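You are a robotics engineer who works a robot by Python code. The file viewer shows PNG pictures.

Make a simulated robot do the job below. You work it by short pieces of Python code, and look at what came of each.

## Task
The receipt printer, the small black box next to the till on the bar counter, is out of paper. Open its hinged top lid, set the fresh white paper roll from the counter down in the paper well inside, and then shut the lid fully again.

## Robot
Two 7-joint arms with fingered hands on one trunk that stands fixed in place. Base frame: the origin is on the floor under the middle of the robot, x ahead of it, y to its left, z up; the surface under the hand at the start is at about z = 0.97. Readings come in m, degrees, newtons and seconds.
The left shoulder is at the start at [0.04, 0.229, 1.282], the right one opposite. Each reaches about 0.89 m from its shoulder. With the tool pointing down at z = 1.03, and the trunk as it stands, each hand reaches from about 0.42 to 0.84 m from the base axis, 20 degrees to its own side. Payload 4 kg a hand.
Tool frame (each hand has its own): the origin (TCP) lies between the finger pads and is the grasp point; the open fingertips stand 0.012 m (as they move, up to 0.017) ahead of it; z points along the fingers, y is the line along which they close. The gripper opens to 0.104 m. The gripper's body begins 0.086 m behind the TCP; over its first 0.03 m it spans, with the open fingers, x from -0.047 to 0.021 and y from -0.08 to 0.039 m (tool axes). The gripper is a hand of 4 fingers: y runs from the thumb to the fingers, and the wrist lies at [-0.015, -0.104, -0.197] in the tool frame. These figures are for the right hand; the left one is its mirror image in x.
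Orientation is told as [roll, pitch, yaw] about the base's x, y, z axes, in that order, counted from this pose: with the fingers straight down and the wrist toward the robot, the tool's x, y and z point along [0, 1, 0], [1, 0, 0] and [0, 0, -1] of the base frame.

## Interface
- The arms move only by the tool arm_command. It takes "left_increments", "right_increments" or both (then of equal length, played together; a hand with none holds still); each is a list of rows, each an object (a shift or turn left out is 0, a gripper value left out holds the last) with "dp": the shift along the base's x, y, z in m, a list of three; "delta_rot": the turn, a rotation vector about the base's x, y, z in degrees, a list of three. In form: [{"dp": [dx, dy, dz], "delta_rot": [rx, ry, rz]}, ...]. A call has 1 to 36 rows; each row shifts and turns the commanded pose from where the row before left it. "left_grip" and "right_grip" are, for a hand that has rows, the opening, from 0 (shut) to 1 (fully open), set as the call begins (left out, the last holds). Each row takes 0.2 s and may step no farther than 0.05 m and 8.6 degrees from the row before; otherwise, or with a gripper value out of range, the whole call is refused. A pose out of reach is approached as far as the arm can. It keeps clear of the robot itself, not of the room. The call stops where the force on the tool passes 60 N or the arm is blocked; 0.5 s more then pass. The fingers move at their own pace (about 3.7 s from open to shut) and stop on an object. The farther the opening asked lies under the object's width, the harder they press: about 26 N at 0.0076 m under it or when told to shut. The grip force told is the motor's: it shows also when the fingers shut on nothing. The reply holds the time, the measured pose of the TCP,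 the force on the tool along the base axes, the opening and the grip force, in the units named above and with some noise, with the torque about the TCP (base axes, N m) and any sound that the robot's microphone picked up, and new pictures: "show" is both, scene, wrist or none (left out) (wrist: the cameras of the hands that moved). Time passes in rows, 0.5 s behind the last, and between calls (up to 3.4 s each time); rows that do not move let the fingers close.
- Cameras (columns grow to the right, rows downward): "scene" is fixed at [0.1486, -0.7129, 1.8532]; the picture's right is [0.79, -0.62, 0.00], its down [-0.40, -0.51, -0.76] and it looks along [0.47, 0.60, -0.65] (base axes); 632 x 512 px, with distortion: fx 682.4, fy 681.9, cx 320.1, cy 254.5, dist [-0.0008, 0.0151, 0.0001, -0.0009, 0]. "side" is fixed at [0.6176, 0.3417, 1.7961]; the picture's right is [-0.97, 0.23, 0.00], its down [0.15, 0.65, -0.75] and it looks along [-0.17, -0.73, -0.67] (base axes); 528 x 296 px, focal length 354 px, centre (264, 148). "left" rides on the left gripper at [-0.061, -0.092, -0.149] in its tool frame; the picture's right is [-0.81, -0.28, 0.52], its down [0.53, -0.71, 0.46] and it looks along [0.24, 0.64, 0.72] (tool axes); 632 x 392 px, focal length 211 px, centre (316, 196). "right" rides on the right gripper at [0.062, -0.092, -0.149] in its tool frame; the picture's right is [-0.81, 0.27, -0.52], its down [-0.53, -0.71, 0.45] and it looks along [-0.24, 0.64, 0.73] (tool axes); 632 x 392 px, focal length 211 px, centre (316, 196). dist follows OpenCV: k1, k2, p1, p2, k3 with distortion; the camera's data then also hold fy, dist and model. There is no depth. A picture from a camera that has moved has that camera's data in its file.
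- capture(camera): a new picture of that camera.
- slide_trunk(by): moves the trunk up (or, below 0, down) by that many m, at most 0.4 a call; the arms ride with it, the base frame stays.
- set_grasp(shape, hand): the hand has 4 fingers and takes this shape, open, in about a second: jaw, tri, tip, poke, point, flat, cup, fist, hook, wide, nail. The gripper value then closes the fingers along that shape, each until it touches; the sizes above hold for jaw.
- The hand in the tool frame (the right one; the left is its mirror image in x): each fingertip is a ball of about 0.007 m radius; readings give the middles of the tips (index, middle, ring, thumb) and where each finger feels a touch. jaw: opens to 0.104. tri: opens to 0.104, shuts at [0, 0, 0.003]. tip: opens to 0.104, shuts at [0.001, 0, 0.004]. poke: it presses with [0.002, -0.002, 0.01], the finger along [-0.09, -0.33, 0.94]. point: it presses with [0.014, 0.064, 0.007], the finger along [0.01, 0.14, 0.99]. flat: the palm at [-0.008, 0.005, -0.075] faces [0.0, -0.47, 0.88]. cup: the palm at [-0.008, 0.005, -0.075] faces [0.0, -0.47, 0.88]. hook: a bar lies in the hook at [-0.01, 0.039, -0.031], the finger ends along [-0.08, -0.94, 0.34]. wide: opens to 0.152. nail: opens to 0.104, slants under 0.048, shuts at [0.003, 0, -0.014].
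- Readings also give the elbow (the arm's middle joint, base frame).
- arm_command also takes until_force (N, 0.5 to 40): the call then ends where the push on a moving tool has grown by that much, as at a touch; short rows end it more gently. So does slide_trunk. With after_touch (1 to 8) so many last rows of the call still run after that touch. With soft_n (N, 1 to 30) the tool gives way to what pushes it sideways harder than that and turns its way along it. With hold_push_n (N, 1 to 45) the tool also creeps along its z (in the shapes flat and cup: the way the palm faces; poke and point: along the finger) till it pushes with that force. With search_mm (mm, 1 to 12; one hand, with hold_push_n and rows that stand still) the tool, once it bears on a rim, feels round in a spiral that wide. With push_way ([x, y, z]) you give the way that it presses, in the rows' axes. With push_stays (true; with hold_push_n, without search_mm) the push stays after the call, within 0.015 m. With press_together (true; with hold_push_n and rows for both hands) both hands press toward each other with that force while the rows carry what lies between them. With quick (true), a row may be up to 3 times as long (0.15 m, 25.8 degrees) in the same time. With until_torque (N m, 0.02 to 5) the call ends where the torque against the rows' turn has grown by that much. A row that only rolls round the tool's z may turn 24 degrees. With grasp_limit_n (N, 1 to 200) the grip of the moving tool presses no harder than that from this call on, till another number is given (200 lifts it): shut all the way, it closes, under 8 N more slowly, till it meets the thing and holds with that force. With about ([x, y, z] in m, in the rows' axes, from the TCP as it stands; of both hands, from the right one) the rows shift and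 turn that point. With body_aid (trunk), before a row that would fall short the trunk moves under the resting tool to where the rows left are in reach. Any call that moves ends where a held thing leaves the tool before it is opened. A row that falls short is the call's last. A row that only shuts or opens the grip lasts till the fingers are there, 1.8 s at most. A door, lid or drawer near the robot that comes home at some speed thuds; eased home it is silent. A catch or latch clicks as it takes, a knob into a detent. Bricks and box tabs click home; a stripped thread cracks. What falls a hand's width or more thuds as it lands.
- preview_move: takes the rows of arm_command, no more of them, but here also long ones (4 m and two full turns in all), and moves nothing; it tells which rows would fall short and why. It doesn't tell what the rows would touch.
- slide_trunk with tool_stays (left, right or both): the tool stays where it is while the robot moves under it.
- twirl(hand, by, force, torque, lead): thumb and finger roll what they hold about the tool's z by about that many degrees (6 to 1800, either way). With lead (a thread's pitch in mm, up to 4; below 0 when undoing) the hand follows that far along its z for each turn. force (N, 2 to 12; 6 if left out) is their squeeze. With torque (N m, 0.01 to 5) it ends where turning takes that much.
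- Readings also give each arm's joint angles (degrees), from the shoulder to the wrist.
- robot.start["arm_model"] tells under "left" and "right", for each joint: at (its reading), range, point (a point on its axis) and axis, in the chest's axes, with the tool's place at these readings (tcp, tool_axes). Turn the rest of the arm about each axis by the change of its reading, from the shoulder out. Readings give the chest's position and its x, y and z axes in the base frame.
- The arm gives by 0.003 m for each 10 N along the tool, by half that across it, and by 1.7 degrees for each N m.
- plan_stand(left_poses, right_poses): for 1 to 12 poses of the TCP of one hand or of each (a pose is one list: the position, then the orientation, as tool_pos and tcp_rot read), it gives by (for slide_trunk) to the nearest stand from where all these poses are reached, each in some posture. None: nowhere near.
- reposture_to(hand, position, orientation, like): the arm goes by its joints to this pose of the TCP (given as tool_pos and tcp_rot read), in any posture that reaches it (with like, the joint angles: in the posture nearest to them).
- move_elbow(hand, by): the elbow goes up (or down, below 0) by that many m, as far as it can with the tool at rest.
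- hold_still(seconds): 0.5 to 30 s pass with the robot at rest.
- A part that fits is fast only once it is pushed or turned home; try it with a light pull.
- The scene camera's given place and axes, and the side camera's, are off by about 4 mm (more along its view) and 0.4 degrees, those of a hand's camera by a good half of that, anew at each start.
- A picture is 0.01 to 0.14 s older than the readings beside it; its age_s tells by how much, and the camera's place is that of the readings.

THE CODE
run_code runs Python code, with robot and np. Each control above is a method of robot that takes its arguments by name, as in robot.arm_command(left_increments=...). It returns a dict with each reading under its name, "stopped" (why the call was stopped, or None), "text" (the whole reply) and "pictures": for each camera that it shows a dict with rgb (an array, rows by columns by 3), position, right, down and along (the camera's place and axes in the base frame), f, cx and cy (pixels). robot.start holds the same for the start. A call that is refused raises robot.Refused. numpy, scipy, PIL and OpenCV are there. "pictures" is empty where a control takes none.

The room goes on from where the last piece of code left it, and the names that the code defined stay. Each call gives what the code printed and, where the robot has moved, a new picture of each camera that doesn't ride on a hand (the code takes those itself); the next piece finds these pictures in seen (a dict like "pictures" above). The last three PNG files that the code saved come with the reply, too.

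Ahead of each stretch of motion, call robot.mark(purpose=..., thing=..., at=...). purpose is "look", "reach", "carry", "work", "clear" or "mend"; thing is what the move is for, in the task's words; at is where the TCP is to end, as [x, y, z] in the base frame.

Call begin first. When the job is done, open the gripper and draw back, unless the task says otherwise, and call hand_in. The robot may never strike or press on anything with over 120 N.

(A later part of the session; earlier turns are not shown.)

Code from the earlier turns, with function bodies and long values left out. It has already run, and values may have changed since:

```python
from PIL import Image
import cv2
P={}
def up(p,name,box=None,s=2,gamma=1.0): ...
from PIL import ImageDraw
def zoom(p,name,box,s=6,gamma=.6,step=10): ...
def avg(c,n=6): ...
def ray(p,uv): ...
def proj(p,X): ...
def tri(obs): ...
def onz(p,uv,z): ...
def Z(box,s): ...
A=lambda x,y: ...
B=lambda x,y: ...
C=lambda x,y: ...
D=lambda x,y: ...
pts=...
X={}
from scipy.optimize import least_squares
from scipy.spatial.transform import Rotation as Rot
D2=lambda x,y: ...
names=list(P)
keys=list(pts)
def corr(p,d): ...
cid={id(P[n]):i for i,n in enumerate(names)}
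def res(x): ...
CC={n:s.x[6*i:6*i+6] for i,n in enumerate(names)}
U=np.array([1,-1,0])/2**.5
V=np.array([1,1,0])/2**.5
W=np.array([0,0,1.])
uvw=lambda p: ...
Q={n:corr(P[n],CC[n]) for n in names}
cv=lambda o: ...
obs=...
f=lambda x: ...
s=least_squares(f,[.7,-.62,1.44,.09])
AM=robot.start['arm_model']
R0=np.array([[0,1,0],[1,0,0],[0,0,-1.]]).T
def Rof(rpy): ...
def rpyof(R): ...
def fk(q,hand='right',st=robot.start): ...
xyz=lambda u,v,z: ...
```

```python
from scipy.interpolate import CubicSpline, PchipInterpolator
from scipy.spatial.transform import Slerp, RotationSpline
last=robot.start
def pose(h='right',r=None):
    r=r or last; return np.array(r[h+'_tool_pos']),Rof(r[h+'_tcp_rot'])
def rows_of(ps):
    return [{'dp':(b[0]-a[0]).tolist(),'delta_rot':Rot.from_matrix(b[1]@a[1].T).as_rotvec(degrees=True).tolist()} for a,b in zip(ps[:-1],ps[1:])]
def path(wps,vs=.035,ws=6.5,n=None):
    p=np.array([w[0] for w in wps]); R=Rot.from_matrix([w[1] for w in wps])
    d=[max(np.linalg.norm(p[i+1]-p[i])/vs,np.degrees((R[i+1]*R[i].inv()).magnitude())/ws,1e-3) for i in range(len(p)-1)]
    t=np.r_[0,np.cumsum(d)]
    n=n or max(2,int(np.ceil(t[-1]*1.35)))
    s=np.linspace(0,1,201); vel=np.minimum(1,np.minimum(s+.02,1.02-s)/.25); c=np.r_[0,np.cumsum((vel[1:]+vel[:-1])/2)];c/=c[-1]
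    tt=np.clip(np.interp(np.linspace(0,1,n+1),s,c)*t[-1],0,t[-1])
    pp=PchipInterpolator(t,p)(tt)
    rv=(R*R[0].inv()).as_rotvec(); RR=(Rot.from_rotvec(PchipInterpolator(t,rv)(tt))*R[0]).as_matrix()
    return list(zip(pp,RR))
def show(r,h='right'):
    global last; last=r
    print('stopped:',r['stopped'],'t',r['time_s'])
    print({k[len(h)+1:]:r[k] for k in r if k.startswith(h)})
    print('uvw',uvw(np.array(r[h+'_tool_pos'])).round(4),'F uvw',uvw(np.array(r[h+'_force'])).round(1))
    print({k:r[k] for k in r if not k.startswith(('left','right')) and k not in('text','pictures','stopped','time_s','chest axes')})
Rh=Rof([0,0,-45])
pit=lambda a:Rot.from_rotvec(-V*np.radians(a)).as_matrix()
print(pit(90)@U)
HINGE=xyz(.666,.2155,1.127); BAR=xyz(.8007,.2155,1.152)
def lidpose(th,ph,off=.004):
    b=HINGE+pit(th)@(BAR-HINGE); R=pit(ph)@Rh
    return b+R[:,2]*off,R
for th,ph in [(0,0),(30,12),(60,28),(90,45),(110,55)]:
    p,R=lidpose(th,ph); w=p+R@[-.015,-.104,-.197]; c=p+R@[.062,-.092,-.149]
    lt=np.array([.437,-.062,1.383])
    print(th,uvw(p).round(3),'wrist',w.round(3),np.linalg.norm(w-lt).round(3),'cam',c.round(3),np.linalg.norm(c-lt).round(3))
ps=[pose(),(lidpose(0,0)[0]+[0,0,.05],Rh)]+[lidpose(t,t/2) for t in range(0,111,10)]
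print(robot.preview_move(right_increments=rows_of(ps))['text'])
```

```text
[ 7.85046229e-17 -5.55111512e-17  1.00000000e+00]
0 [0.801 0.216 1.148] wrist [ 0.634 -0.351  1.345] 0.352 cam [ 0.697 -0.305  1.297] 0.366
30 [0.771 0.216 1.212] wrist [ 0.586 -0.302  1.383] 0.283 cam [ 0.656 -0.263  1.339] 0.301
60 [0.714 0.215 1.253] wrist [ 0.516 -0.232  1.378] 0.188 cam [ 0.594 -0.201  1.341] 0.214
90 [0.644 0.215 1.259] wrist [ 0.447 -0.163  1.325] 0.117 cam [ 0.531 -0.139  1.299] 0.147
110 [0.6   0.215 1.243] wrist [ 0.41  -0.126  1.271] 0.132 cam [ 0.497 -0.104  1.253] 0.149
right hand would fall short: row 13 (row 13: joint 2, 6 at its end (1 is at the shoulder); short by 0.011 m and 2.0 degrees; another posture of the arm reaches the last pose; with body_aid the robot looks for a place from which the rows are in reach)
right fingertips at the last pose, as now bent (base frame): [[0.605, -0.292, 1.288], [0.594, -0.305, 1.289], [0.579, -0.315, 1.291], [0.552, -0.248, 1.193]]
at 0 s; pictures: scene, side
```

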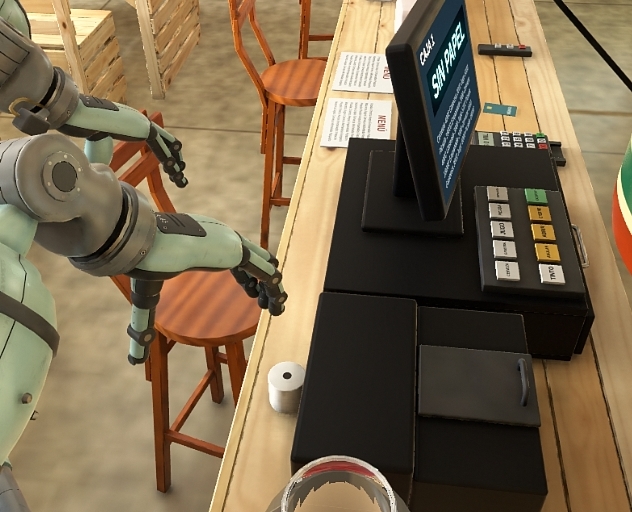

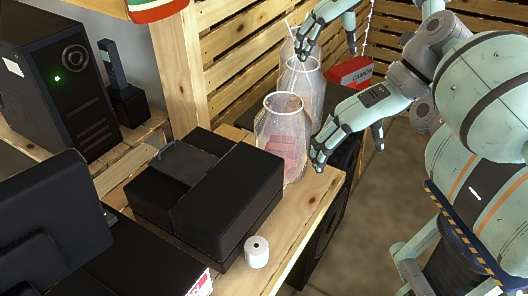

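```python
ST={'chest axes':Rot.from_euler('y',.0258).as_matrix().T,'chest position':[.0334,-.0007,1.2807]}
print(fk(robot.start['right_joint angles'],st=ST)[0],fk(robot.start['right_joint angles'],st=ST)[2][3])
rng=np.array(AM['right']['range'])
def ik(p,R,q0,ez=None,dz=0,w=.002):
    st=dict(ST);st['chest position']=np.array(ST['chest position'])+[0,0,dz]
    def f(q):
        a,B_,js=fk(q,st=st)
        r=list((a-p)*100)+list(Rot.from_matrix(B_@R.T).as_rotvec()*30)
        if ez is not None: r.append((js[3][2]-ez)*5)
        return np.r_[r,w*(q-q0)*(0.05 if ez is not None else 1)]
    s=least_squares(f,np.clip(q0,rng[:,0]+1,rng[:,1]-1),bounds=(rng[:,0],rng[:,1]))
    return s.x,np.linalg.norm(s.fun[:6]),fk(s.x,st=st)[2]
q0=np.array(robot.start['right_joint angles'])
def study(name,p,R,q=q0,ezs=(1.3,1.4,1.5),dz=0):
    for ez in ezs:
        a,e,js=ik(p,R,q,ez,dz); print(name,a.round(),round(e,2),'elb',js[3].round(2),'wr',js[5].round(2))
for th,ph in [(0,0),(60,30),(110,55),(110,70)]:
    study(f'lid{th},{ph}',*lidpose(th,ph))
Rr=Rof([0,0,45])
study('pick',xyz(.47,.27,1.01),pit(10)@Rr)
study('over',xyz(.76,.205,1.22),Rr)
study('place',xyz(.75,.205,1.08),Rr)
```

```text
[ 0.31888038 -0.32147122  1.42910025] [-0.02443426 -0.49298674  1.48981853]
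lid0,0 [ -66.  142.   56.   63. -100.   67. -107.] 0.01 elb [ 0.33 -0.42  1.38] wr [ 0.63 -0.35  1.35]
lid0,0 [ -61.  145.   44.   63.  -92.   62. -106.] 0.0 elb [ 0.33 -0.41  1.4 ] wr [ 0.63 -0.35  1.35]
lid0,0 [ -59.  147.   39.   64.  -88.   59. -106.] 0.04 elb [ 0.33 -0.4   1.41] wr [ 0.63 -0.35  1.35]
lid60,30 [ -66.  133.   74.  102. -141.   96.  -85.] 0.01 elb [ 0.3  -0.46  1.37] wr [ 0.51 -0.23  1.37]
lid60,30 [ -59.  135.   65.  102. -137.   92.  -81.] 0.0 elb [ 0.29 -0.45  1.4 ] wr [ 0.51 -0.23  1.37]
lid60,30 [ -41.  147.   36.  102. -123.   77.  -68.] 0.0 elb [ 0.27 -0.4   1.49] wr [ 0.51 -0.23  1.37]
lid110,55 [ -54.  147.   49.  124. -149.  115.  -55.] 1.54 elb [ 0.32 -0.4   1.44] wr [ 0.41 -0.14  1.28]
lid110,55 [ -54.  147.   49.  124. -149.  115.  -55.] 1.54 elb [ 0.32 -0.4   1.44] wr [ 0.41 -0.14  1.28]
lid110,55 [ -54.  147.   49.  124. -149.  115.  -55.] 1.54 elb [ 0.32 -0.4   1.44] wr [ 0.41 -0.14  1.28]
lid110,70 [ -54.  147.   40.  124. -164.  115.  -55.] 5.27 elb [ 0.31 -0.4   1.43] wr [ 0.41 -0.17  1.24]
lid110,70 [ -54.  147.   40.  124. -163.  115.  -55.] 5.27 elb [ 0.31 -0.4   1.43] wr [ 0.41 -0.17  1.24]
lid110,70 [ -54.  147.   40.  124. -163.  115.  -55.] 5.27 elb [ 0.31 -0.4   1.43] wr [ 0.41 -0.17  1.24]
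pick [ -66.  138.   47.  119. -129.   34. -129.] 0.01 elb [ 0.31 -0.44  1.37] wr [ 0.44 -0.2   1.21]
pick [ -60.  143.   39.  119. -133.   29. -120.] 0.0 elb [ 0.32 -0.42  1.4 ] wr [ 0.44 -0.2   1.21]
pick [ -56.  147.   33.  119. -138.   25. -110.] 0.02 elb [ 0.32 -0.4   1.42] wr [ 0.44 -0.2   1.21]
over [ -63.  121.   71.   92.  -90.   53. -172.] 13.93 elb [ 0.24 -0.51  1.36] wr [ 0.53 -0.37  1.39]
over [ -62.  121.   70.   92.  -90.   53. -172.] 13.93 elb [ 0.24 -0.51  1.36] wr [ 0.53 -0.37  1.39]
over [ -62.  121.   70.   92.  -90.   52. -172.] 13.93 elb [ 0.24 -0.51  1.37] wr [ 0.53 -0.37  1.39]
place [ -57.  128.   37.   94.  -90.   23. -172.] 11.46 elb [ 0.26 -0.49  1.38] wr [ 0.53 -0.38  1.25]
place [ -56.  128.   36.   94.  -90.   22. -172.] 11.46 elb [ 0.26 -0.49  1.38] wr [ 0.53 -0.38  1.25]
place [ -56.  128.   36.   94.  -90.   22. -172.] 11.46 elb [ 0.26 -0.49  1.38] wr [ 0.53 -0.38  1.25]
at 0 s; pictures: none, as the robot has not moved
```

```python
import time
m=AM['right']; AX=[np.array(a)/np.linalg.norm(a) for a in m['axis']]; PT=np.array(m['point']); AT=np.array(m['at'])
Cx=np.array(ST['chest axes']).T; C0=np.array(ST['chest position'])
def rod(a,t):
    K=np.array([[0,-a[2],a[1]],[a[2],0,-a[0]],[-a[1],a[0],0]]);return np.eye(3)+np.sin(t)*K+(1-np.cos(t))*K@K
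def sp1(a,p,q):
    p=p-a*(a@p);q=q-a*(a@q);return np.arctan2(a@np.cross(p,q),p@q)
def dec3(a1,a2,a3,R):
    p=a3;q=R@a3;c=a1@a2
    al=(c*(a2@p)-a1@q)/(c*c-1);be=(c*(a1@q)-a2@p)/(c*c-1);n=np.cross(a1,a2)
    g=(1-al*al-be*be-2*al*be*c)/(n@n)
    if g<0: return []
    out=[]
    for sg in(1,-1):
        z=al*a1+be*a2+sg*np.sqrt(g)*n;t2=sp1(a2,p,z);t1=sp1(a1,z,q)
        Rr_=(rod(a1,t1)@rod(a2,t2)).T@R;v=np.cross(a3,a2);out.append([t1,t2,sp1(a3,v,Rr_@v)])
    return out
S0=PT[1];E0=PT[3];W0=PT[5];RT=np.array(m['tool_axes']).T;WT=RT.T@(W0-np.array(m['tcp']))
t4s=np.radians(np.linspace(2,144,400)-AT[3]);L4=np.array([np.linalg.norm(E0+rod(AX[3],t)@(W0-E0)-S0) for t in t4s]);print(L4.max(),L4.min(),WT,np.argmax(L4))
i0=np.argmax(L4)
def allik(p,R,dz=0,sw=range(-180,180,10),lim=True):
    c=C0+[0,0,dz];Rc=Cx.T@R;w=Cx.T@(p+R@WT-c);d=w-S0;L=np.linalg.norm(d)
    if L>L4.max() or L<L4.min(): return []
    t4=np.interp(L,L4[i0:][::-1],t4s[i0:][::-1]);R4=rod(AX[3],t4);d0=E0+R4@(W0-E0)-S0;d0/=np.linalg.norm(d0);e0=E0-S0;e0=e0-d0*(d0@e0);e0/=np.linalg.norm(e0)
    F0=np.c_[d0,e0,np.cross(d0,e0)];d/=L;upv=W-d*d[2];upv/=np.linalg.norm(upv);outv=np.cross(d,upv);res=[]
    for s in sw:
        e=outv*np.cos(np.radians(s))+upv*np.sin(np.radians(s));Rs=np.c_[d,e,np.cross(d,e)]@F0.T
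        for a in dec3(*AX[:3],Rs):
            for b in dec3(*AX[4:],(Rs@R4).T@Rc@RT.T):
                q=(np.degrees(np.r_[a,t4,b])+AT+180)%360-180
                mg=np.minimum(q-rng[:,0],rng[:,1]-q).min()
                if mg>0 or not lim: res.append((s,q,mg,c+Cx@(S0+Rs@(E0-S0))))
    return res
def summ(name,p,R,dz=0):
    r=allik(p,R,dz);print(name,'wrist',(p+R@WT).round(2))
    for sb in(0,1):
        for wb in(0,1):
            g=[x for x in r if (x[1][1]>90)==sb and (x[1][5]>0)==wb]
            if g:
                b=max(g,key=lambda x:x[2]);print('   q2>90' if sb else '   q2<90','q6+' if wb else 'q6-','sw',[x[0] for x in g],'best',b[0],b[1].round(),b[3].round(2))
summ('start',*pose())
for th,ph in [(0,0),(60,30),(90,45),(110,45),(110,55)]: summ(f'lid{th},{ph}',*lidpose(th,ph))
summ('pick',xyz(.47,.27,1.01),pit(10)@Rr)
summ('over',xyz(.76,.205,1.22),Rr)
summ('place',xyz(.75,.205,1.08),Rr)
```

```text
0.6627646701072376 0.2633623660618119 [-0.01505173 -0.10445979 -0.19734008] 24
start wrist [ 0.21 -0.34  1.63]
   q2<90 q6- sw [-30] best -30 [ 162.   71.  -97.  118.  112. -107.   49.] [ 0.11 -0.54  1.41]
   q2<90 q6+ sw [-30] best -30 [ 162.   71.  -97.  118.  -68.  107. -131.] [ 0.11 -0.54  1.41]
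   q2>90 q6- sw [-30, -20, -10, 0, 10, 20] best -10 [ 18. 118.  38. 118. 120. -91.  41.] [ 0.03 -0.53  1.46]
   q2>90 q6+ sw [-30, -20, -10, 0, 10, 20] best -10 [  18.  118.   38.  118.  -60.   91. -139.] [ 0.03 -0.53  1.46]
lid0,0 wrist [ 0.63 -0.35  1.35]
   q2<90 q6- sw [-180, -170, -160, -150, -140, -130, -120, -110, -100, -90, -80, -70, -60, -50, -40, -30, -20, -10, 0, 10, 20, 30, 40, 130, 140, 150, 160, 170] best 10 [ 105.   41. -105.   63.   67.  -75.   70.] [ 0.33 -0.43  1.34]
   q2<90 q6+ sw [-120, -110, -100, -90, -50, -40, -30, -20, -10, 0, 10, 20, 30, 40, 120, 130, 140] best 10 [ 105.   41. -105.   63. -113.   75. -110.] [ 0.33 -0.43  1.34]
   q2>90 q6- sw [30] best 30 [-64. 143.  50.  63.  83. -65.  73.] [ 0.33 -0.42  1.39]
   q2>90 q6+ sw [30] best 30 [ -64.  143.   50.   63.  -97.   65. -107.] [ 0.33 -0.42  1.39]
lid60,30 wrist [ 0.51 -0.23  1.37]
   q2<90 q6- sw [-120, -110, -100, -90, -80, -70, -60, -50, -40, -30, -20, -10, 0, 10, 20, 30, 40] best 20 [ 123.   44. -119.  102.   45.  -91.  100.] [ 0.29 -0.45  1.41]
   q2<90 q6+ sw [-100, -90, -80, -70, -60, -10, 0, 10, 20, 30, 40] best 20 [ 123.   44. -119.  102. -135.   91.  -80.] [ 0.29 -0.45  1.41]
   q2>90 q6- sw [20, 30, 40] best 20 [-57. 136.  61. 102.  45. -91. 100.] [ 0.29 -0.45  1.41]
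   q2>90 q6+ sw [20, 30, 40] best 20 [ -57.  136.   61.  102. -135.   91.  -80.] [ 0.29 -0.45  1.41]
lid90,45 wrist [ 0.45 -0.16  1.32]
   q2<90 q6- sw [-110, -100, -90, -80, -70, -60, -50, -40, 10, 20, 30, 40, 50] best -80 [ 43.   1. -13. 117. -50. -92.  23.] [ 0.31 -0.23  1.05]
   q2<90 q6+ sw [-100, -90, -80, -70, -60, -50, -40, 10, 20, 30, 40, 50] best -70 [  45.    9.  -19.  117.  135.   99. -151.] [ 0.32 -0.28  1.06]
   q2>90 q6- sw [20, 30] best 30 [ -53.  142.   53.  117.   37. -106.  116.] [ 0.3  -0.42  1.44]
   q2>90 q6+ sw [20, 30] best 30 [ -53.  142.   53.  117. -143.  106.  -64.] [ 0.3  -0.42  1.44]
lid110,45 wrist [ 0.41 -0.13  1.31]
   q2<90 q6- sw [-100, -90, -80, -70, -60, -50, 30, 40, 50] best -80 [ 39.  -1. -17. 122. -55. -95.  23.] [ 0.29 -0.21  1.03]
   q2<90 q6+ sw [-100, -90, -80, -70, -60, -50, 30, 40, 50] best -80 [  39.   -1.  -17.  122.  125.   95. -157.] [ 0.29 -0.21  1.03]
   q2>90 q6- sw [30] best 30 [ -56.  145.   56.  122.   39. -114.  121.] [ 0.31 -0.41  1.43]
   q2>90 q6+ sw [30] best 30 [ -56.  145.   56.  122. -141.  114.  -59.] [ 0.31 -0.41  1.43]
lid110,55 wrist [ 0.41 -0.13  1.27]
   q2<90 q6- sw [-100, -90, -80, -70, -60, -50, -40, 50] best -80 [ 33.  -1. -19. 123. -61. -84.  27.] [ 0.26 -0.22  1.  ]
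   q2<90 q6+ sw [-100, -90, -80, -70, -60, -50, -40, 50] best -70 [  36.    7.  -25.  123.  122.   92. -148.] [ 0.28 -0.26  1.02]
pick wrist [ 0.44 -0.2   1.21]
   q2<90 q6- sw [-110, -100, -90, -80, -70, -60, -50, -40, -30, -20, -10, 0, 10, 20, 30, 40] best -50 [ 33.  30. -29. 119.  40. -89.  -2.] [ 0.24 -0.39  1.04]
   q2<90 q6+ sw [-90, -80, -70, -60, -30, -20, -10, 0, 10, 20, 30, 40] best 10 [  94.   50. -107.  119. -125.   48. -145.] [ 0.3  -0.48  1.28]
   q2>90 q6- sw [30, 40] best 40 [-59. 144.  37. 119.  46. -27.  63.] [ 0.32 -0.42  1.41]
   q2>90 q6+ sw [30, 40] best 40 [ -59.  144.   37.  119. -134.   27. -117.] [ 0.32 -0.42  1.41]
over wrist [ 0.62 -0.48  1.42]
   q2<90 q6- sw [-180, -170, -160, -150, -140, -130, -120, -110, -100, -90, -80, -70, -60, -50, -40, -30, -20, -10, 0, 10, 20, 30, 40, 120, 130, 140, 150, 160, 170] best 0 [108.  45. -98.  47. 121. -74. -45.] [ 0.31 -0.45  1.35]
   q2<90 q6+ sw [-180, -170, -160, -150, -140, -100, -90, -80, -70, -60, -50, -40, -30, -20, -10, 0, 10, 20, 30, 40, 120, 130, 140, 150, 160, 170] best 0 [108.  45. -98.  47. -59.  74. 135.] [ 0.31 -0.45  1.35]
   q2>90 q6- sw [20, 30, 40] best 30 [-58. 140.  45.  47. 152. -66. -54.] [ 0.31 -0.44  1.4 ]
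   q2>90 q6+ sw [20, 30, 40, 50] best 30 [-58. 140.  45.  47. -28.  66. 126.] [ 0.31 -0.44  1.4 ]
place wrist [ 0.61 -0.47  1.28]
   q2<90 q6- sw [-180, -170, -160, -150, -140, -130, -120, -110, -100, -90, -80, -70, -60, -50, -40, -30, -20, -10, 0, 10, 20, 30, 40, 120, 130, 140, 150, 160, 170] best -10 [ 83.  51. -76.  59. 106. -66. -42.] [ 0.3  -0.48  1.26]
   q2<90 q6+ sw [-180, -170, -160, -150, -100, -90, -80, -70, -60, -50, -40, -30, -20, -10, 0, 10, 20, 30, 40, 120, 130, 140, 150, 160, 170] best 10 [  98.   51. -105.   59.  -55.   57.  133.] [ 0.3  -0.48  1.3 ]
   q2>90 q6- sw [40] best 40 [-65. 137.  36.  59. 161. -47. -63.] [ 0.31 -0.45  1.37]
   q2>90 q6+ sw [40, 50, 60] best 50 [-62. 141.  25.  59.  -6.  46. 110.] [ 0.32 -0.43  1.38]
at 0 s; pictures: none, as the robot has not moved
```

```python
def lidpose(th,ph,tilt=10,off=.004,hinge=None,bar=None):
    hinge=HINGE if hinge is None else hinge; bar=BAR if bar is None else bar
    b=hinge+pit(th)@(bar-hinge); R=pit(ph)@Rot.from_rotvec(U*np.radians(tilt)).as_matrix()@Rh
    return b+R[:,2]*off,R
def best(p,R,dz=0,sb=1,wb=1):
    g=[x for x in allik(p,R,dz,sw=range(-40,80,2)) if (x[1][1]>90)==sb and (x[1][5]>0)==wb]
    if not g: return None
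    b=max(g,key=lambda x:x[2]);return round(b[2],1),b[1].round().tolist(),b[3].round(2).tolist()
for dz in (0,-.06):
  for tilt in (0,10):
    for th,ph in [(0,0),(90,45),(105,52),(115,60)]:
        p,R=lidpose(th,ph,tilt);print(dz,tilt,th,ph,best(p,R,dz),(p+R@WT).round(3))
pre=lidpose(0,0);pre=(pre[0]+[0,0,.045],pre[1])
ps=[pose(),pre]+[lidpose(t,t/2) for t in range(0,121,10)]
print(robot.preview_move(right_increments=rows_of(ps))['text'])
print(rpyof(pre[1]))
```

```text
0 0 0 0 (np.float64(2.9), [-63.0, 144.0, 48.0, 63.0, -95.0, 64.0, -107.0], [0.33, -0.41, 1.39]) [ 0.634 -0.351  1.345]
0 0 90 45 (np.float64(6.5), [-57.0, 140.0, 58.0, 117.0, -146.0, 108.0, -67.0], [0.3, -0.43, 1.42]) [ 0.446 -0.163  1.325]
0 0 105 52 None [ 0.418 -0.134  1.287]
0 0 115 60 None [ 0.401 -0.118  1.245]
0 10 0 0 (np.float64(6.9), [-58.0, 140.0, 42.0, 70.0, -93.0, 53.0, -100.0], [0.31, -0.43, 1.4]) [ 0.61  -0.374  1.34 ]
0 10 90 45 (np.float64(11.2), [-53.0, 136.0, 54.0, 122.0, -151.0, 100.0, -61.0], [0.28, -0.45, 1.42]) [ 0.425 -0.189  1.321]
0 10 105 52 (np.float64(5.2), [-54.0, 142.0, 49.0, 127.0, -154.0, 110.0, -53.0], [0.3, -0.42, 1.43]) [ 0.397 -0.161  1.284]
0 10 115 60 None [ 0.381 -0.145  1.242]
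-0.06 0 0 0 (np.float64(3.3), [-62.0, 144.0, 57.0, 60.0, -97.0, 72.0, -113.0], [0.32, -0.41, 1.34]) [ 0.634 -0.351  1.345]
-0.06 0 90 45 (np.float64(7.2), [-52.0, 140.0, 62.0, 115.0, -143.0, 107.0, -74.0], [0.29, -0.43, 1.38]) [ 0.446 -0.163  1.325]
-0.06 0 105 52 (np.float64(1.5), [-49.0, 145.0, 55.0, 121.0, -144.0, 113.0, -64.0], [0.3, -0.4, 1.4]) [ 0.418 -0.134  1.287]
-0.06 0 115 60 None [ 0.401 -0.118  1.245]
-0.06 10 0 0 (np.float64(7.9), [-57.0, 139.0, 51.0, 67.0, -93.0, 62.0, -106.0], [0.3, -0.44, 1.35]) [ 0.61  -0.374  1.34 ]
-0.06 10 90 45 (np.float64(13.5), [-52.0, 133.0, 63.0, 120.0, -148.0, 101.0, -71.0], [0.27, -0.46, 1.37]) [ 0.425 -0.189  1.321]
-0.06 10 105 52 (np.float64(7.2), [-49.0, 139.0, 56.0, 126.0, -151.0, 108.0, -62.0], [0.28, -0.44, 1.39]) [ 0.397 -0.161  1.284]
-0.06 10 115 60 (np.float64(0.4), [-47.0, 147.0, 46.0, 130.0, -154.0, 114.0, -52.0], [0.29, -0.4, 1.41]) [ 0.381 -0.145  1.242]
right hand would fall short: row 14 (row 14: joint 2, 6 at its end (1 is at the shoulder); short by 0.011 m and 2.0 degrees; another posture of the arm reaches the last pose; with body_aid the robot looks for a place from which the rows are in reach)
right fingertips at the last pose, as now bent (base frame): [[0.588, -0.274, 1.278], [0.579, -0.289, 1.277], [0.566, -0.3, 1.278], [0.543, -0.237, 1.177]]
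[ 10.   0. -45.]
at 0 s; pictures: scene, side
```

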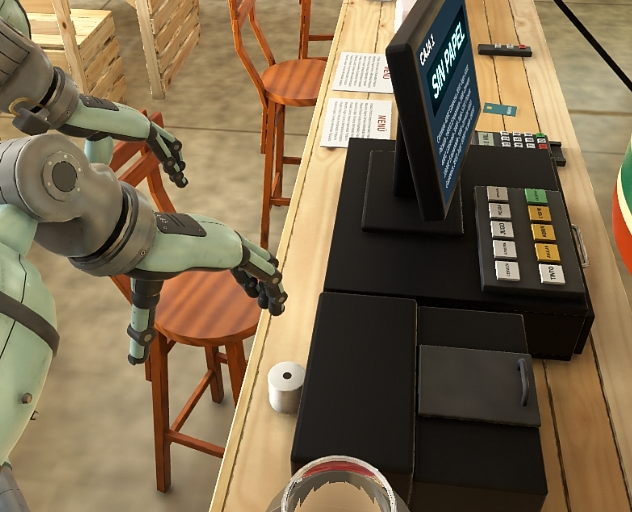

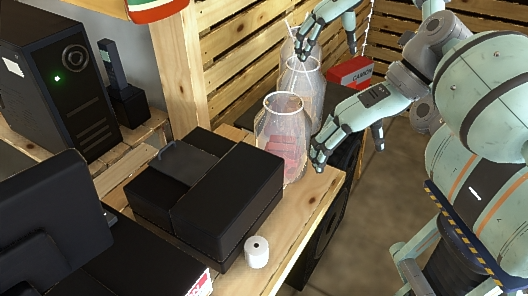

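```python
g=lidpose(0,0); pre=(g[0]+[0,0,.04],g[1])
mid=(np.array([.60,-.39,1.30]),Rof([7,0,-34]))
ps=path([pose(),mid,pre]); rows=rows_of(ps)
print(len(rows),robot.preview_move(right_increments=rows)['text'])
robot.mark(purpose='reach',thing='printer lid handle',at=g[0].tolist())
r=robot.arm_command(right_increments=rows,right_grip=.35,show='wrist');show(r)
print('target',uvw(pre[0]))
W1=avg('right');up(W1,'r.png',gamma=.6)
S1=corr(avg('scene'),CC['scene']);D1=corr(avg('side'),CC['side']);L1=corr(avg('left'),CC['left'])
zoom(S1,'a.png',(420,260,600,440),s=6);zoom(D1,'b.png',(120,90,230,190),s=9)
```

```text
19 every row is in reach
right fingertips at the last pose, as now bent (base frame): [[0.763, -0.449, 1.186], [0.752, -0.462, 1.182], [0.74, -0.474, 1.183], [0.676, -0.371, 1.186]]
stopped: None t 5.0
{'tool_pos': [0.7174, -0.4148, 1.1877], 'tcp_rot': [9.7, 0.2, -44.9], 'force': [-0.1, -0.1, 0.6], 'wrist_torque': [0.0, 0.01, 0.01], 'finger_gap': 0.0359, 'finger_force': 0.1, 'shape': 'jaw', 'fingertips': [[0.0058, 0.0247, 0.0037], [-0.0116, 0.0252, 0.0042], [-0.0269, 0.0269, 0.0001], [0.0001, -0.0259, 0.0035]], 'joint angles': [-52.0, 143.5, 35.3, 68.4, -83.8, 52.7, -104.4], 'elbow': [0.2815, -0.4206, 1.4393], "joints allow a turn about the tool's z of": [20.0, -40.0]}
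uvw [0.8006 0.214  1.1877] F uvw [-0.  -0.1  0.6]
{'trunk travel left (down, up)': [-0.487, 0.02], 'chest position': [0.0171, -0.0008, 1.2809]}
target [0.8007     0.21619459 1.18806077]
at 5 s; pictures: scene, side, r.png, a.png, b.png
```

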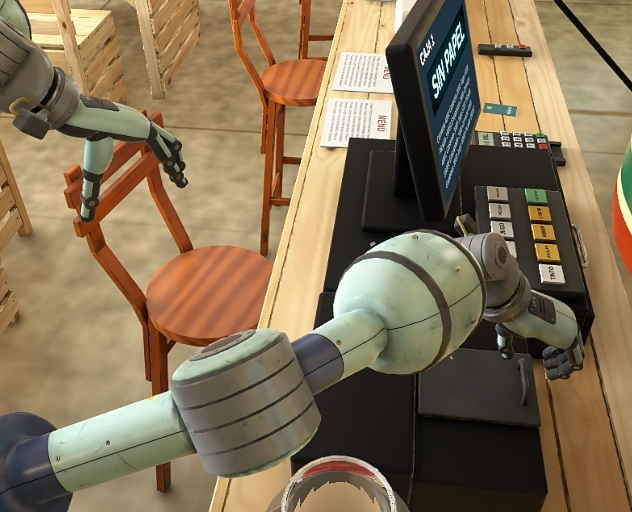

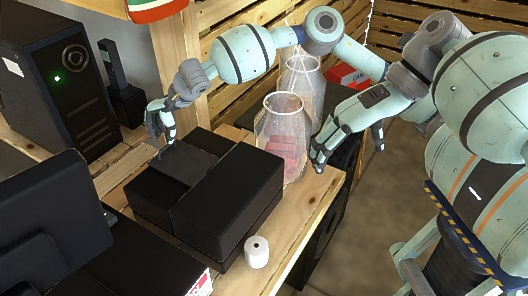

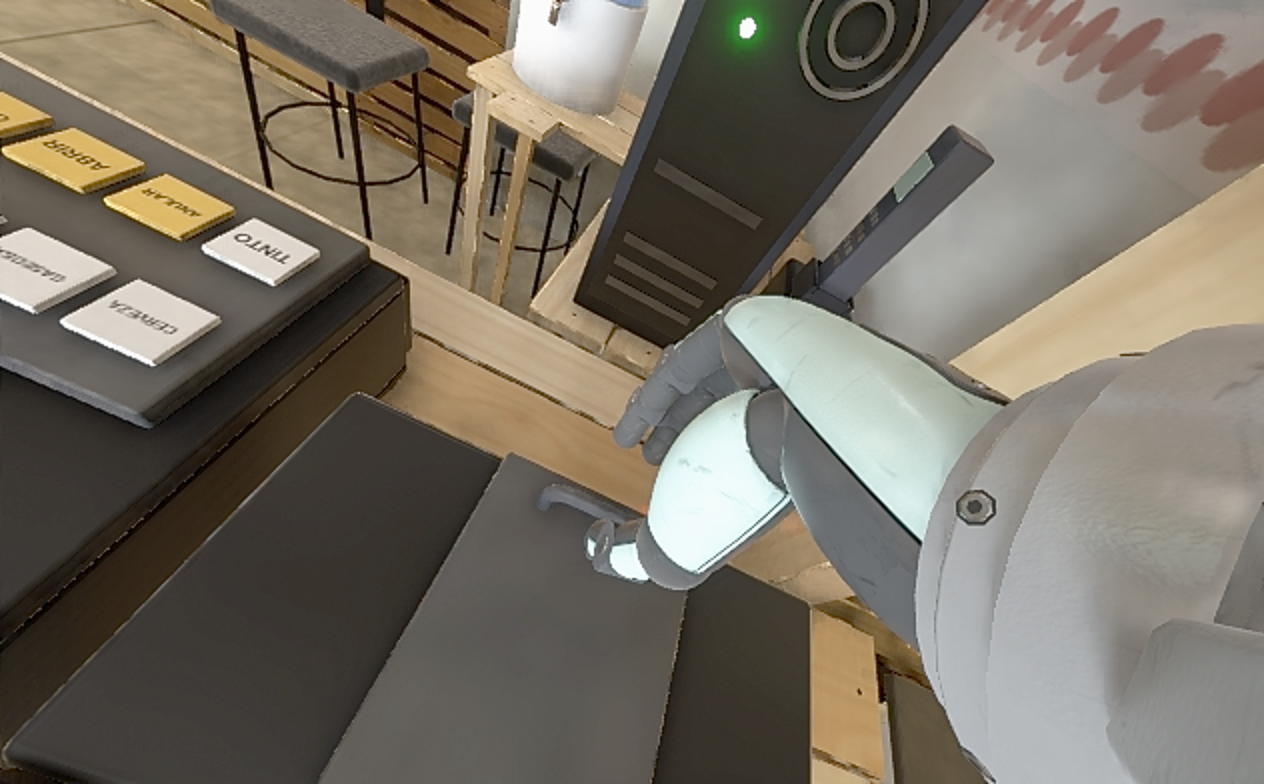

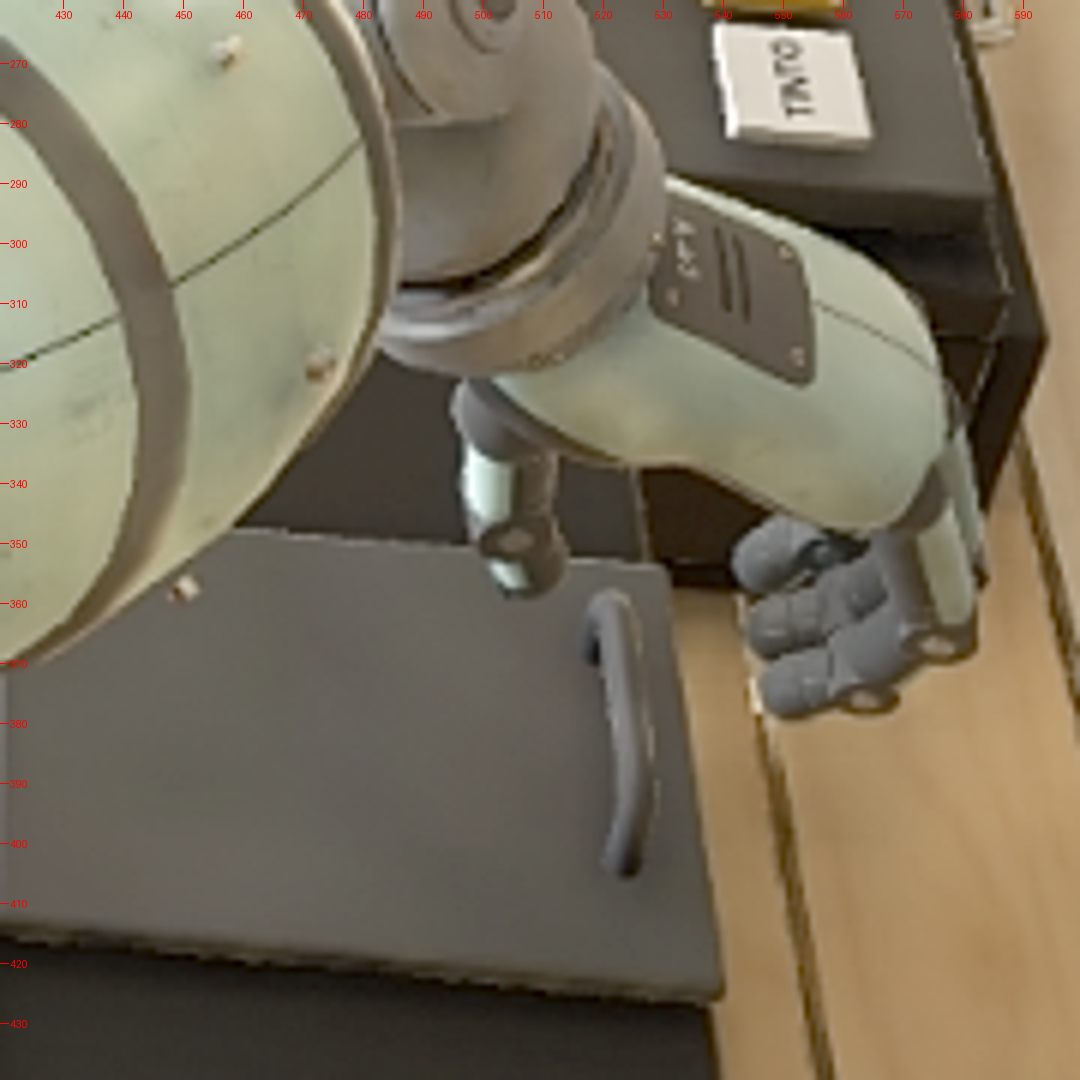

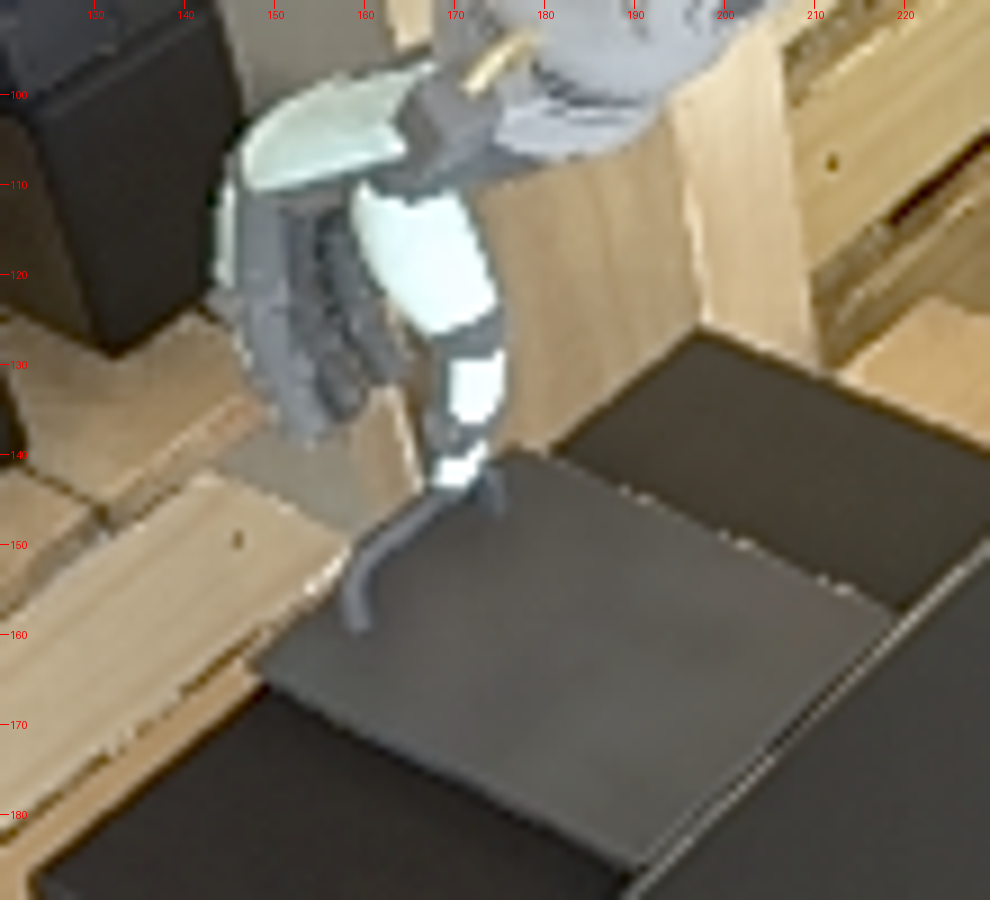

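```python
def tips(r=None):
    r=r or last;p,R=pose(r=r);return [p+R@np.array(t) for t in r['right_fingertips']]
def ov(p,name,box,s,Xs,gamma=.6):
    im=zoom(p,name,box,s,gamma);d=ImageDraw.Draw(im)
    for x in Xs:
        u,v=(proj(p,x)-box[:2]+.5)*s;d.ellipse([u-3,v-3,u+3,v+3],outline=(255,0,0),fill=(255,255,0))
    im.save(name)
Rs0=pose(r=robot.start)[1]
def wcorr(p):
    M=pose()[1]@Rs0.T;return corr(p,np.r_[M@CC['right'][:3],M@CC['right'][3:]])
Xs=tips()+[X[k] for k in['h_footL','h_footR','barmid','lid_farL','lid_farR','body_farL','body_farR']]+[xyz(.8007,v,1.152) for v in(.185,.228)]
ov(S1,'a.png',(480,320,600,440),8,Xs);ov(D1,'b.png',(130,110,200,180),12,Xs);ov(wcorr(W1),'r.png',(170,170,420,320),6,Xs)
print([uvw(t).round(4) for t in tips()])
```

```text
[array([0.8253, 0.2204, 1.1849]), array([0.8258, 0.2033, 1.1815]), array([0.8275, 0.1875, 1.183 ]), array([0.7747, 0.2146, 1.1844])]
at 5 s; pictures: a.png, b.png, r.png
```

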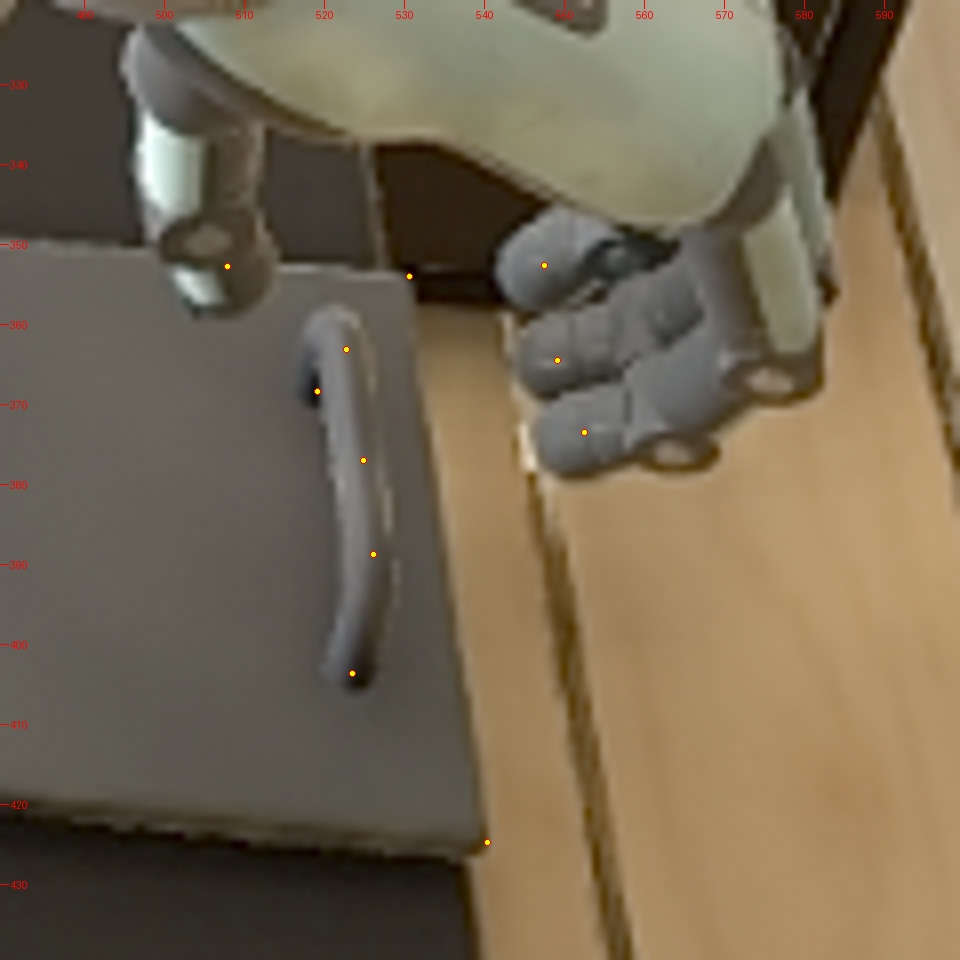

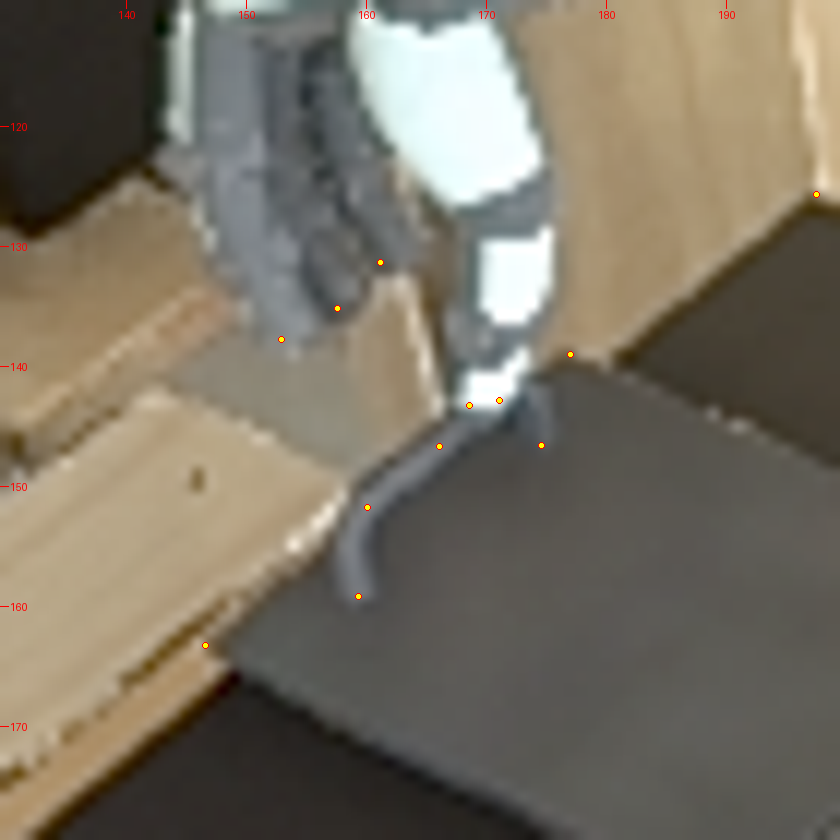

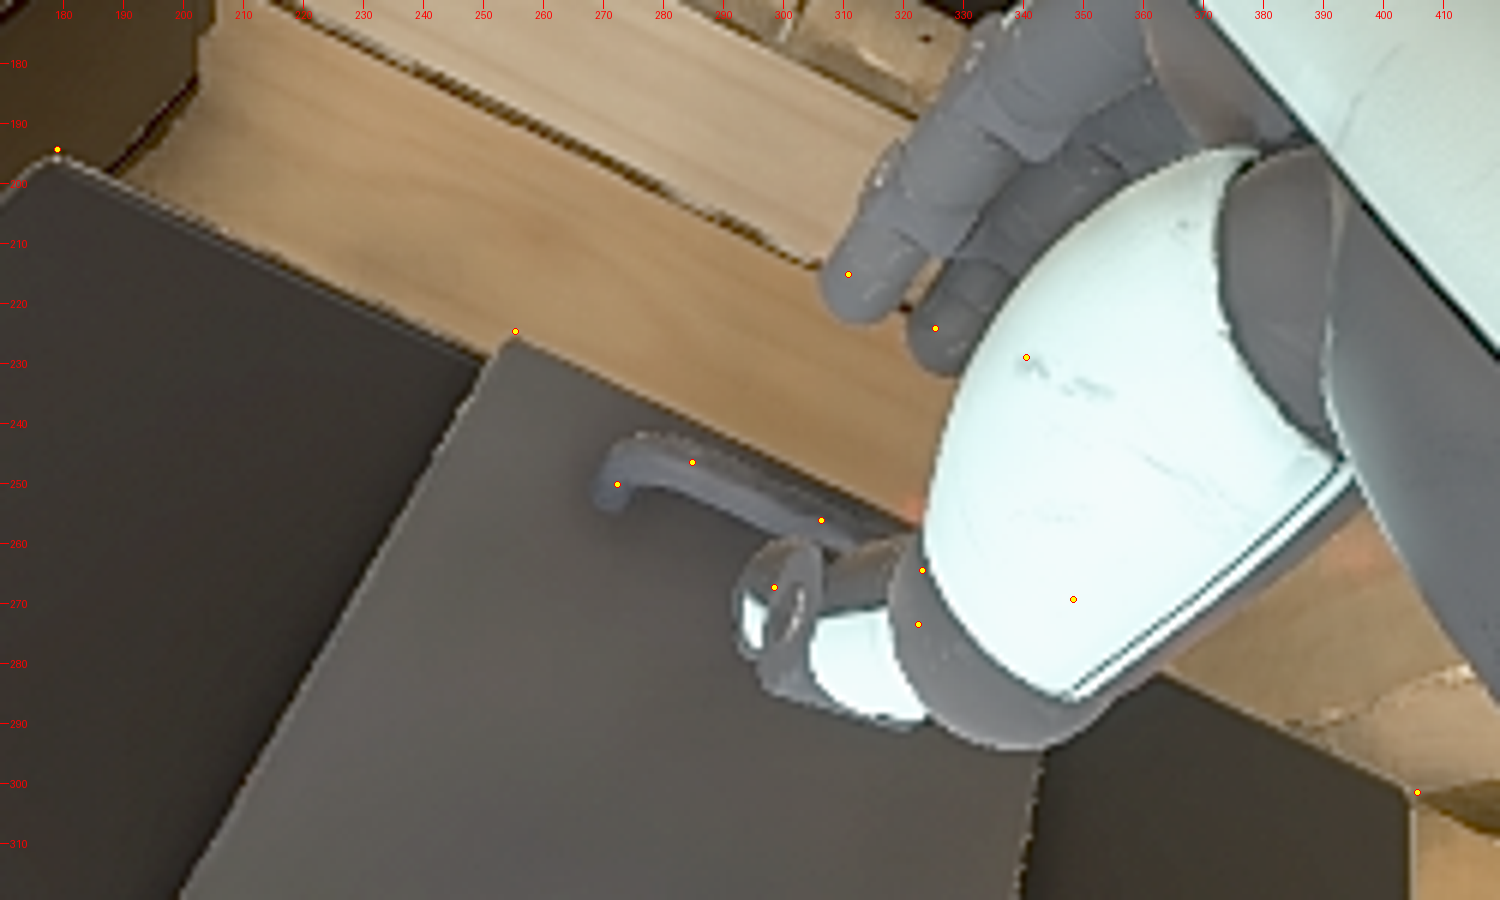

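```python
g=(xyz(.8003,.216,1.1465),g[1])
ps=path([pose(),g],n=5)
r=robot.arm_command(right_increments=rows_of(ps),until_force=5);show(r)
if r['stopped'] is None:
    r=robot.arm_command(right_increments=[{}],right_grip=0,grasp_limit_n=12);show(r)
print([uvw(t).round(4) for t in tips()])
def look(sb=(400,260,600,440),db=(110,80,250,200),wb=None):
    global W1,S1,D1,L1
    W1=wcorr(avg('right',3));S1=corr(avg('scene',3),CC['scene']);D1=corr(avg('side',3),CC['side']);L1=corr(avg('left',3),CC['left'])
    a=zoom(S1,'a.png',sb,s=max(2,900//(sb[2]-sb[0])));b=zoom(D1,'b.png',db,s=max(2,900//(db[2]-db[0])))
    im=Image.new('RGB',(a.width+b.width,max(a.height,b.height)));im.paste(a,(0,0));im.paste(b,(a.width,0));im.save('ab.png')
    zoom(L1,'l.png',(330,0,632,260),4)
    if wb: zoom(W1,'r.png',wb,1300//(wb[2]-wb[0]))
    else: up(W1,'r.png',gamma=.6)
look(wb=(220,170,420,320))
```

```text
stopped: None t 7.1
{'tool_pos': [0.7192, -0.4122, 1.146], 'tcp_rot': [10.2, 0.0, -45.3], 'force': [0.0, 0.0, 0.1], 'wrist_torque': [0.03, -0.01, 0.03], 'finger_gap': 0.0359, 'finger_force': 0.2, 'shape': 'jaw', 'fingertips': [[0.0058, 0.0247, 0.0037], [-0.0116, 0.0252, 0.0042], [-0.0269, 0.0269, 0.0001], [0.0001, -0.0259, 0.0035]], 'joint angles': [-54.6, 143.7, 32.9, 70.7, -86.8, 48.0, -98.7], 'elbow': [0.2886, -0.4168, 1.4247], "joints allow a turn about the tool's z of": [20.0, -40.0]}
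uvw [0.8    0.2171 1.146 ] F uvw [0.  0.  0.1]
{'trunk travel left (down, up)': [-0.487, 0.02], 'chest position': [0.0182, 0.0001, 1.2813]}
stopped: None t 9.0
{'tool_pos': [0.7191, -0.4121, 1.1461], 'tcp_rot': [10.2, 0.0, -45.2], 'force': [0.9, -0.3, 0.1], 'mean force': [0.26, -0.27, 0.29], 'wrist_torque': [-0.03, -0.01, 0.02], 'finger_gap': 0.0, 'finger_force': 6.5, 'shape': 'jaw', 'fingertips': [[0.0056, 0.0076, 0.004], [-0.0107, 0.0033, 0.0036], [-0.028, 0.0049, 0.0014], [0.0, -0.0081, 0.0026]], 'touch': [[0.0067, 0.0041, -0.0024], None, [-0.0314, 0.0031, -0.0028], [0.0011, -0.003, -0.0044]], 'joint angles': [-54.6, 143.7, 32.9, 70.7, -86.8, 48.0, -98.8], 'elbow': [0.2886, -0.4168, 1.4247], "joints allow a turn about the tool's z of": [20.0, -40.0]}
uvw [0.7999 0.2171 1.1461] F uvw [0.8 0.4 0.1]
{'trunk travel left (down, up)': [-0.487, 0.02], 'chest position': [0.0182, 0.0003, 1.2813]}
[array([0.8075, 0.2233, 1.1432]), array([0.8031, 0.2072, 1.1407]), array([0.8047, 0.1898, 1.1398]), array([0.7918, 0.2176, 1.1435])]
at 9 s; pictures: scene, side, ab.png, l.png, r.png
```

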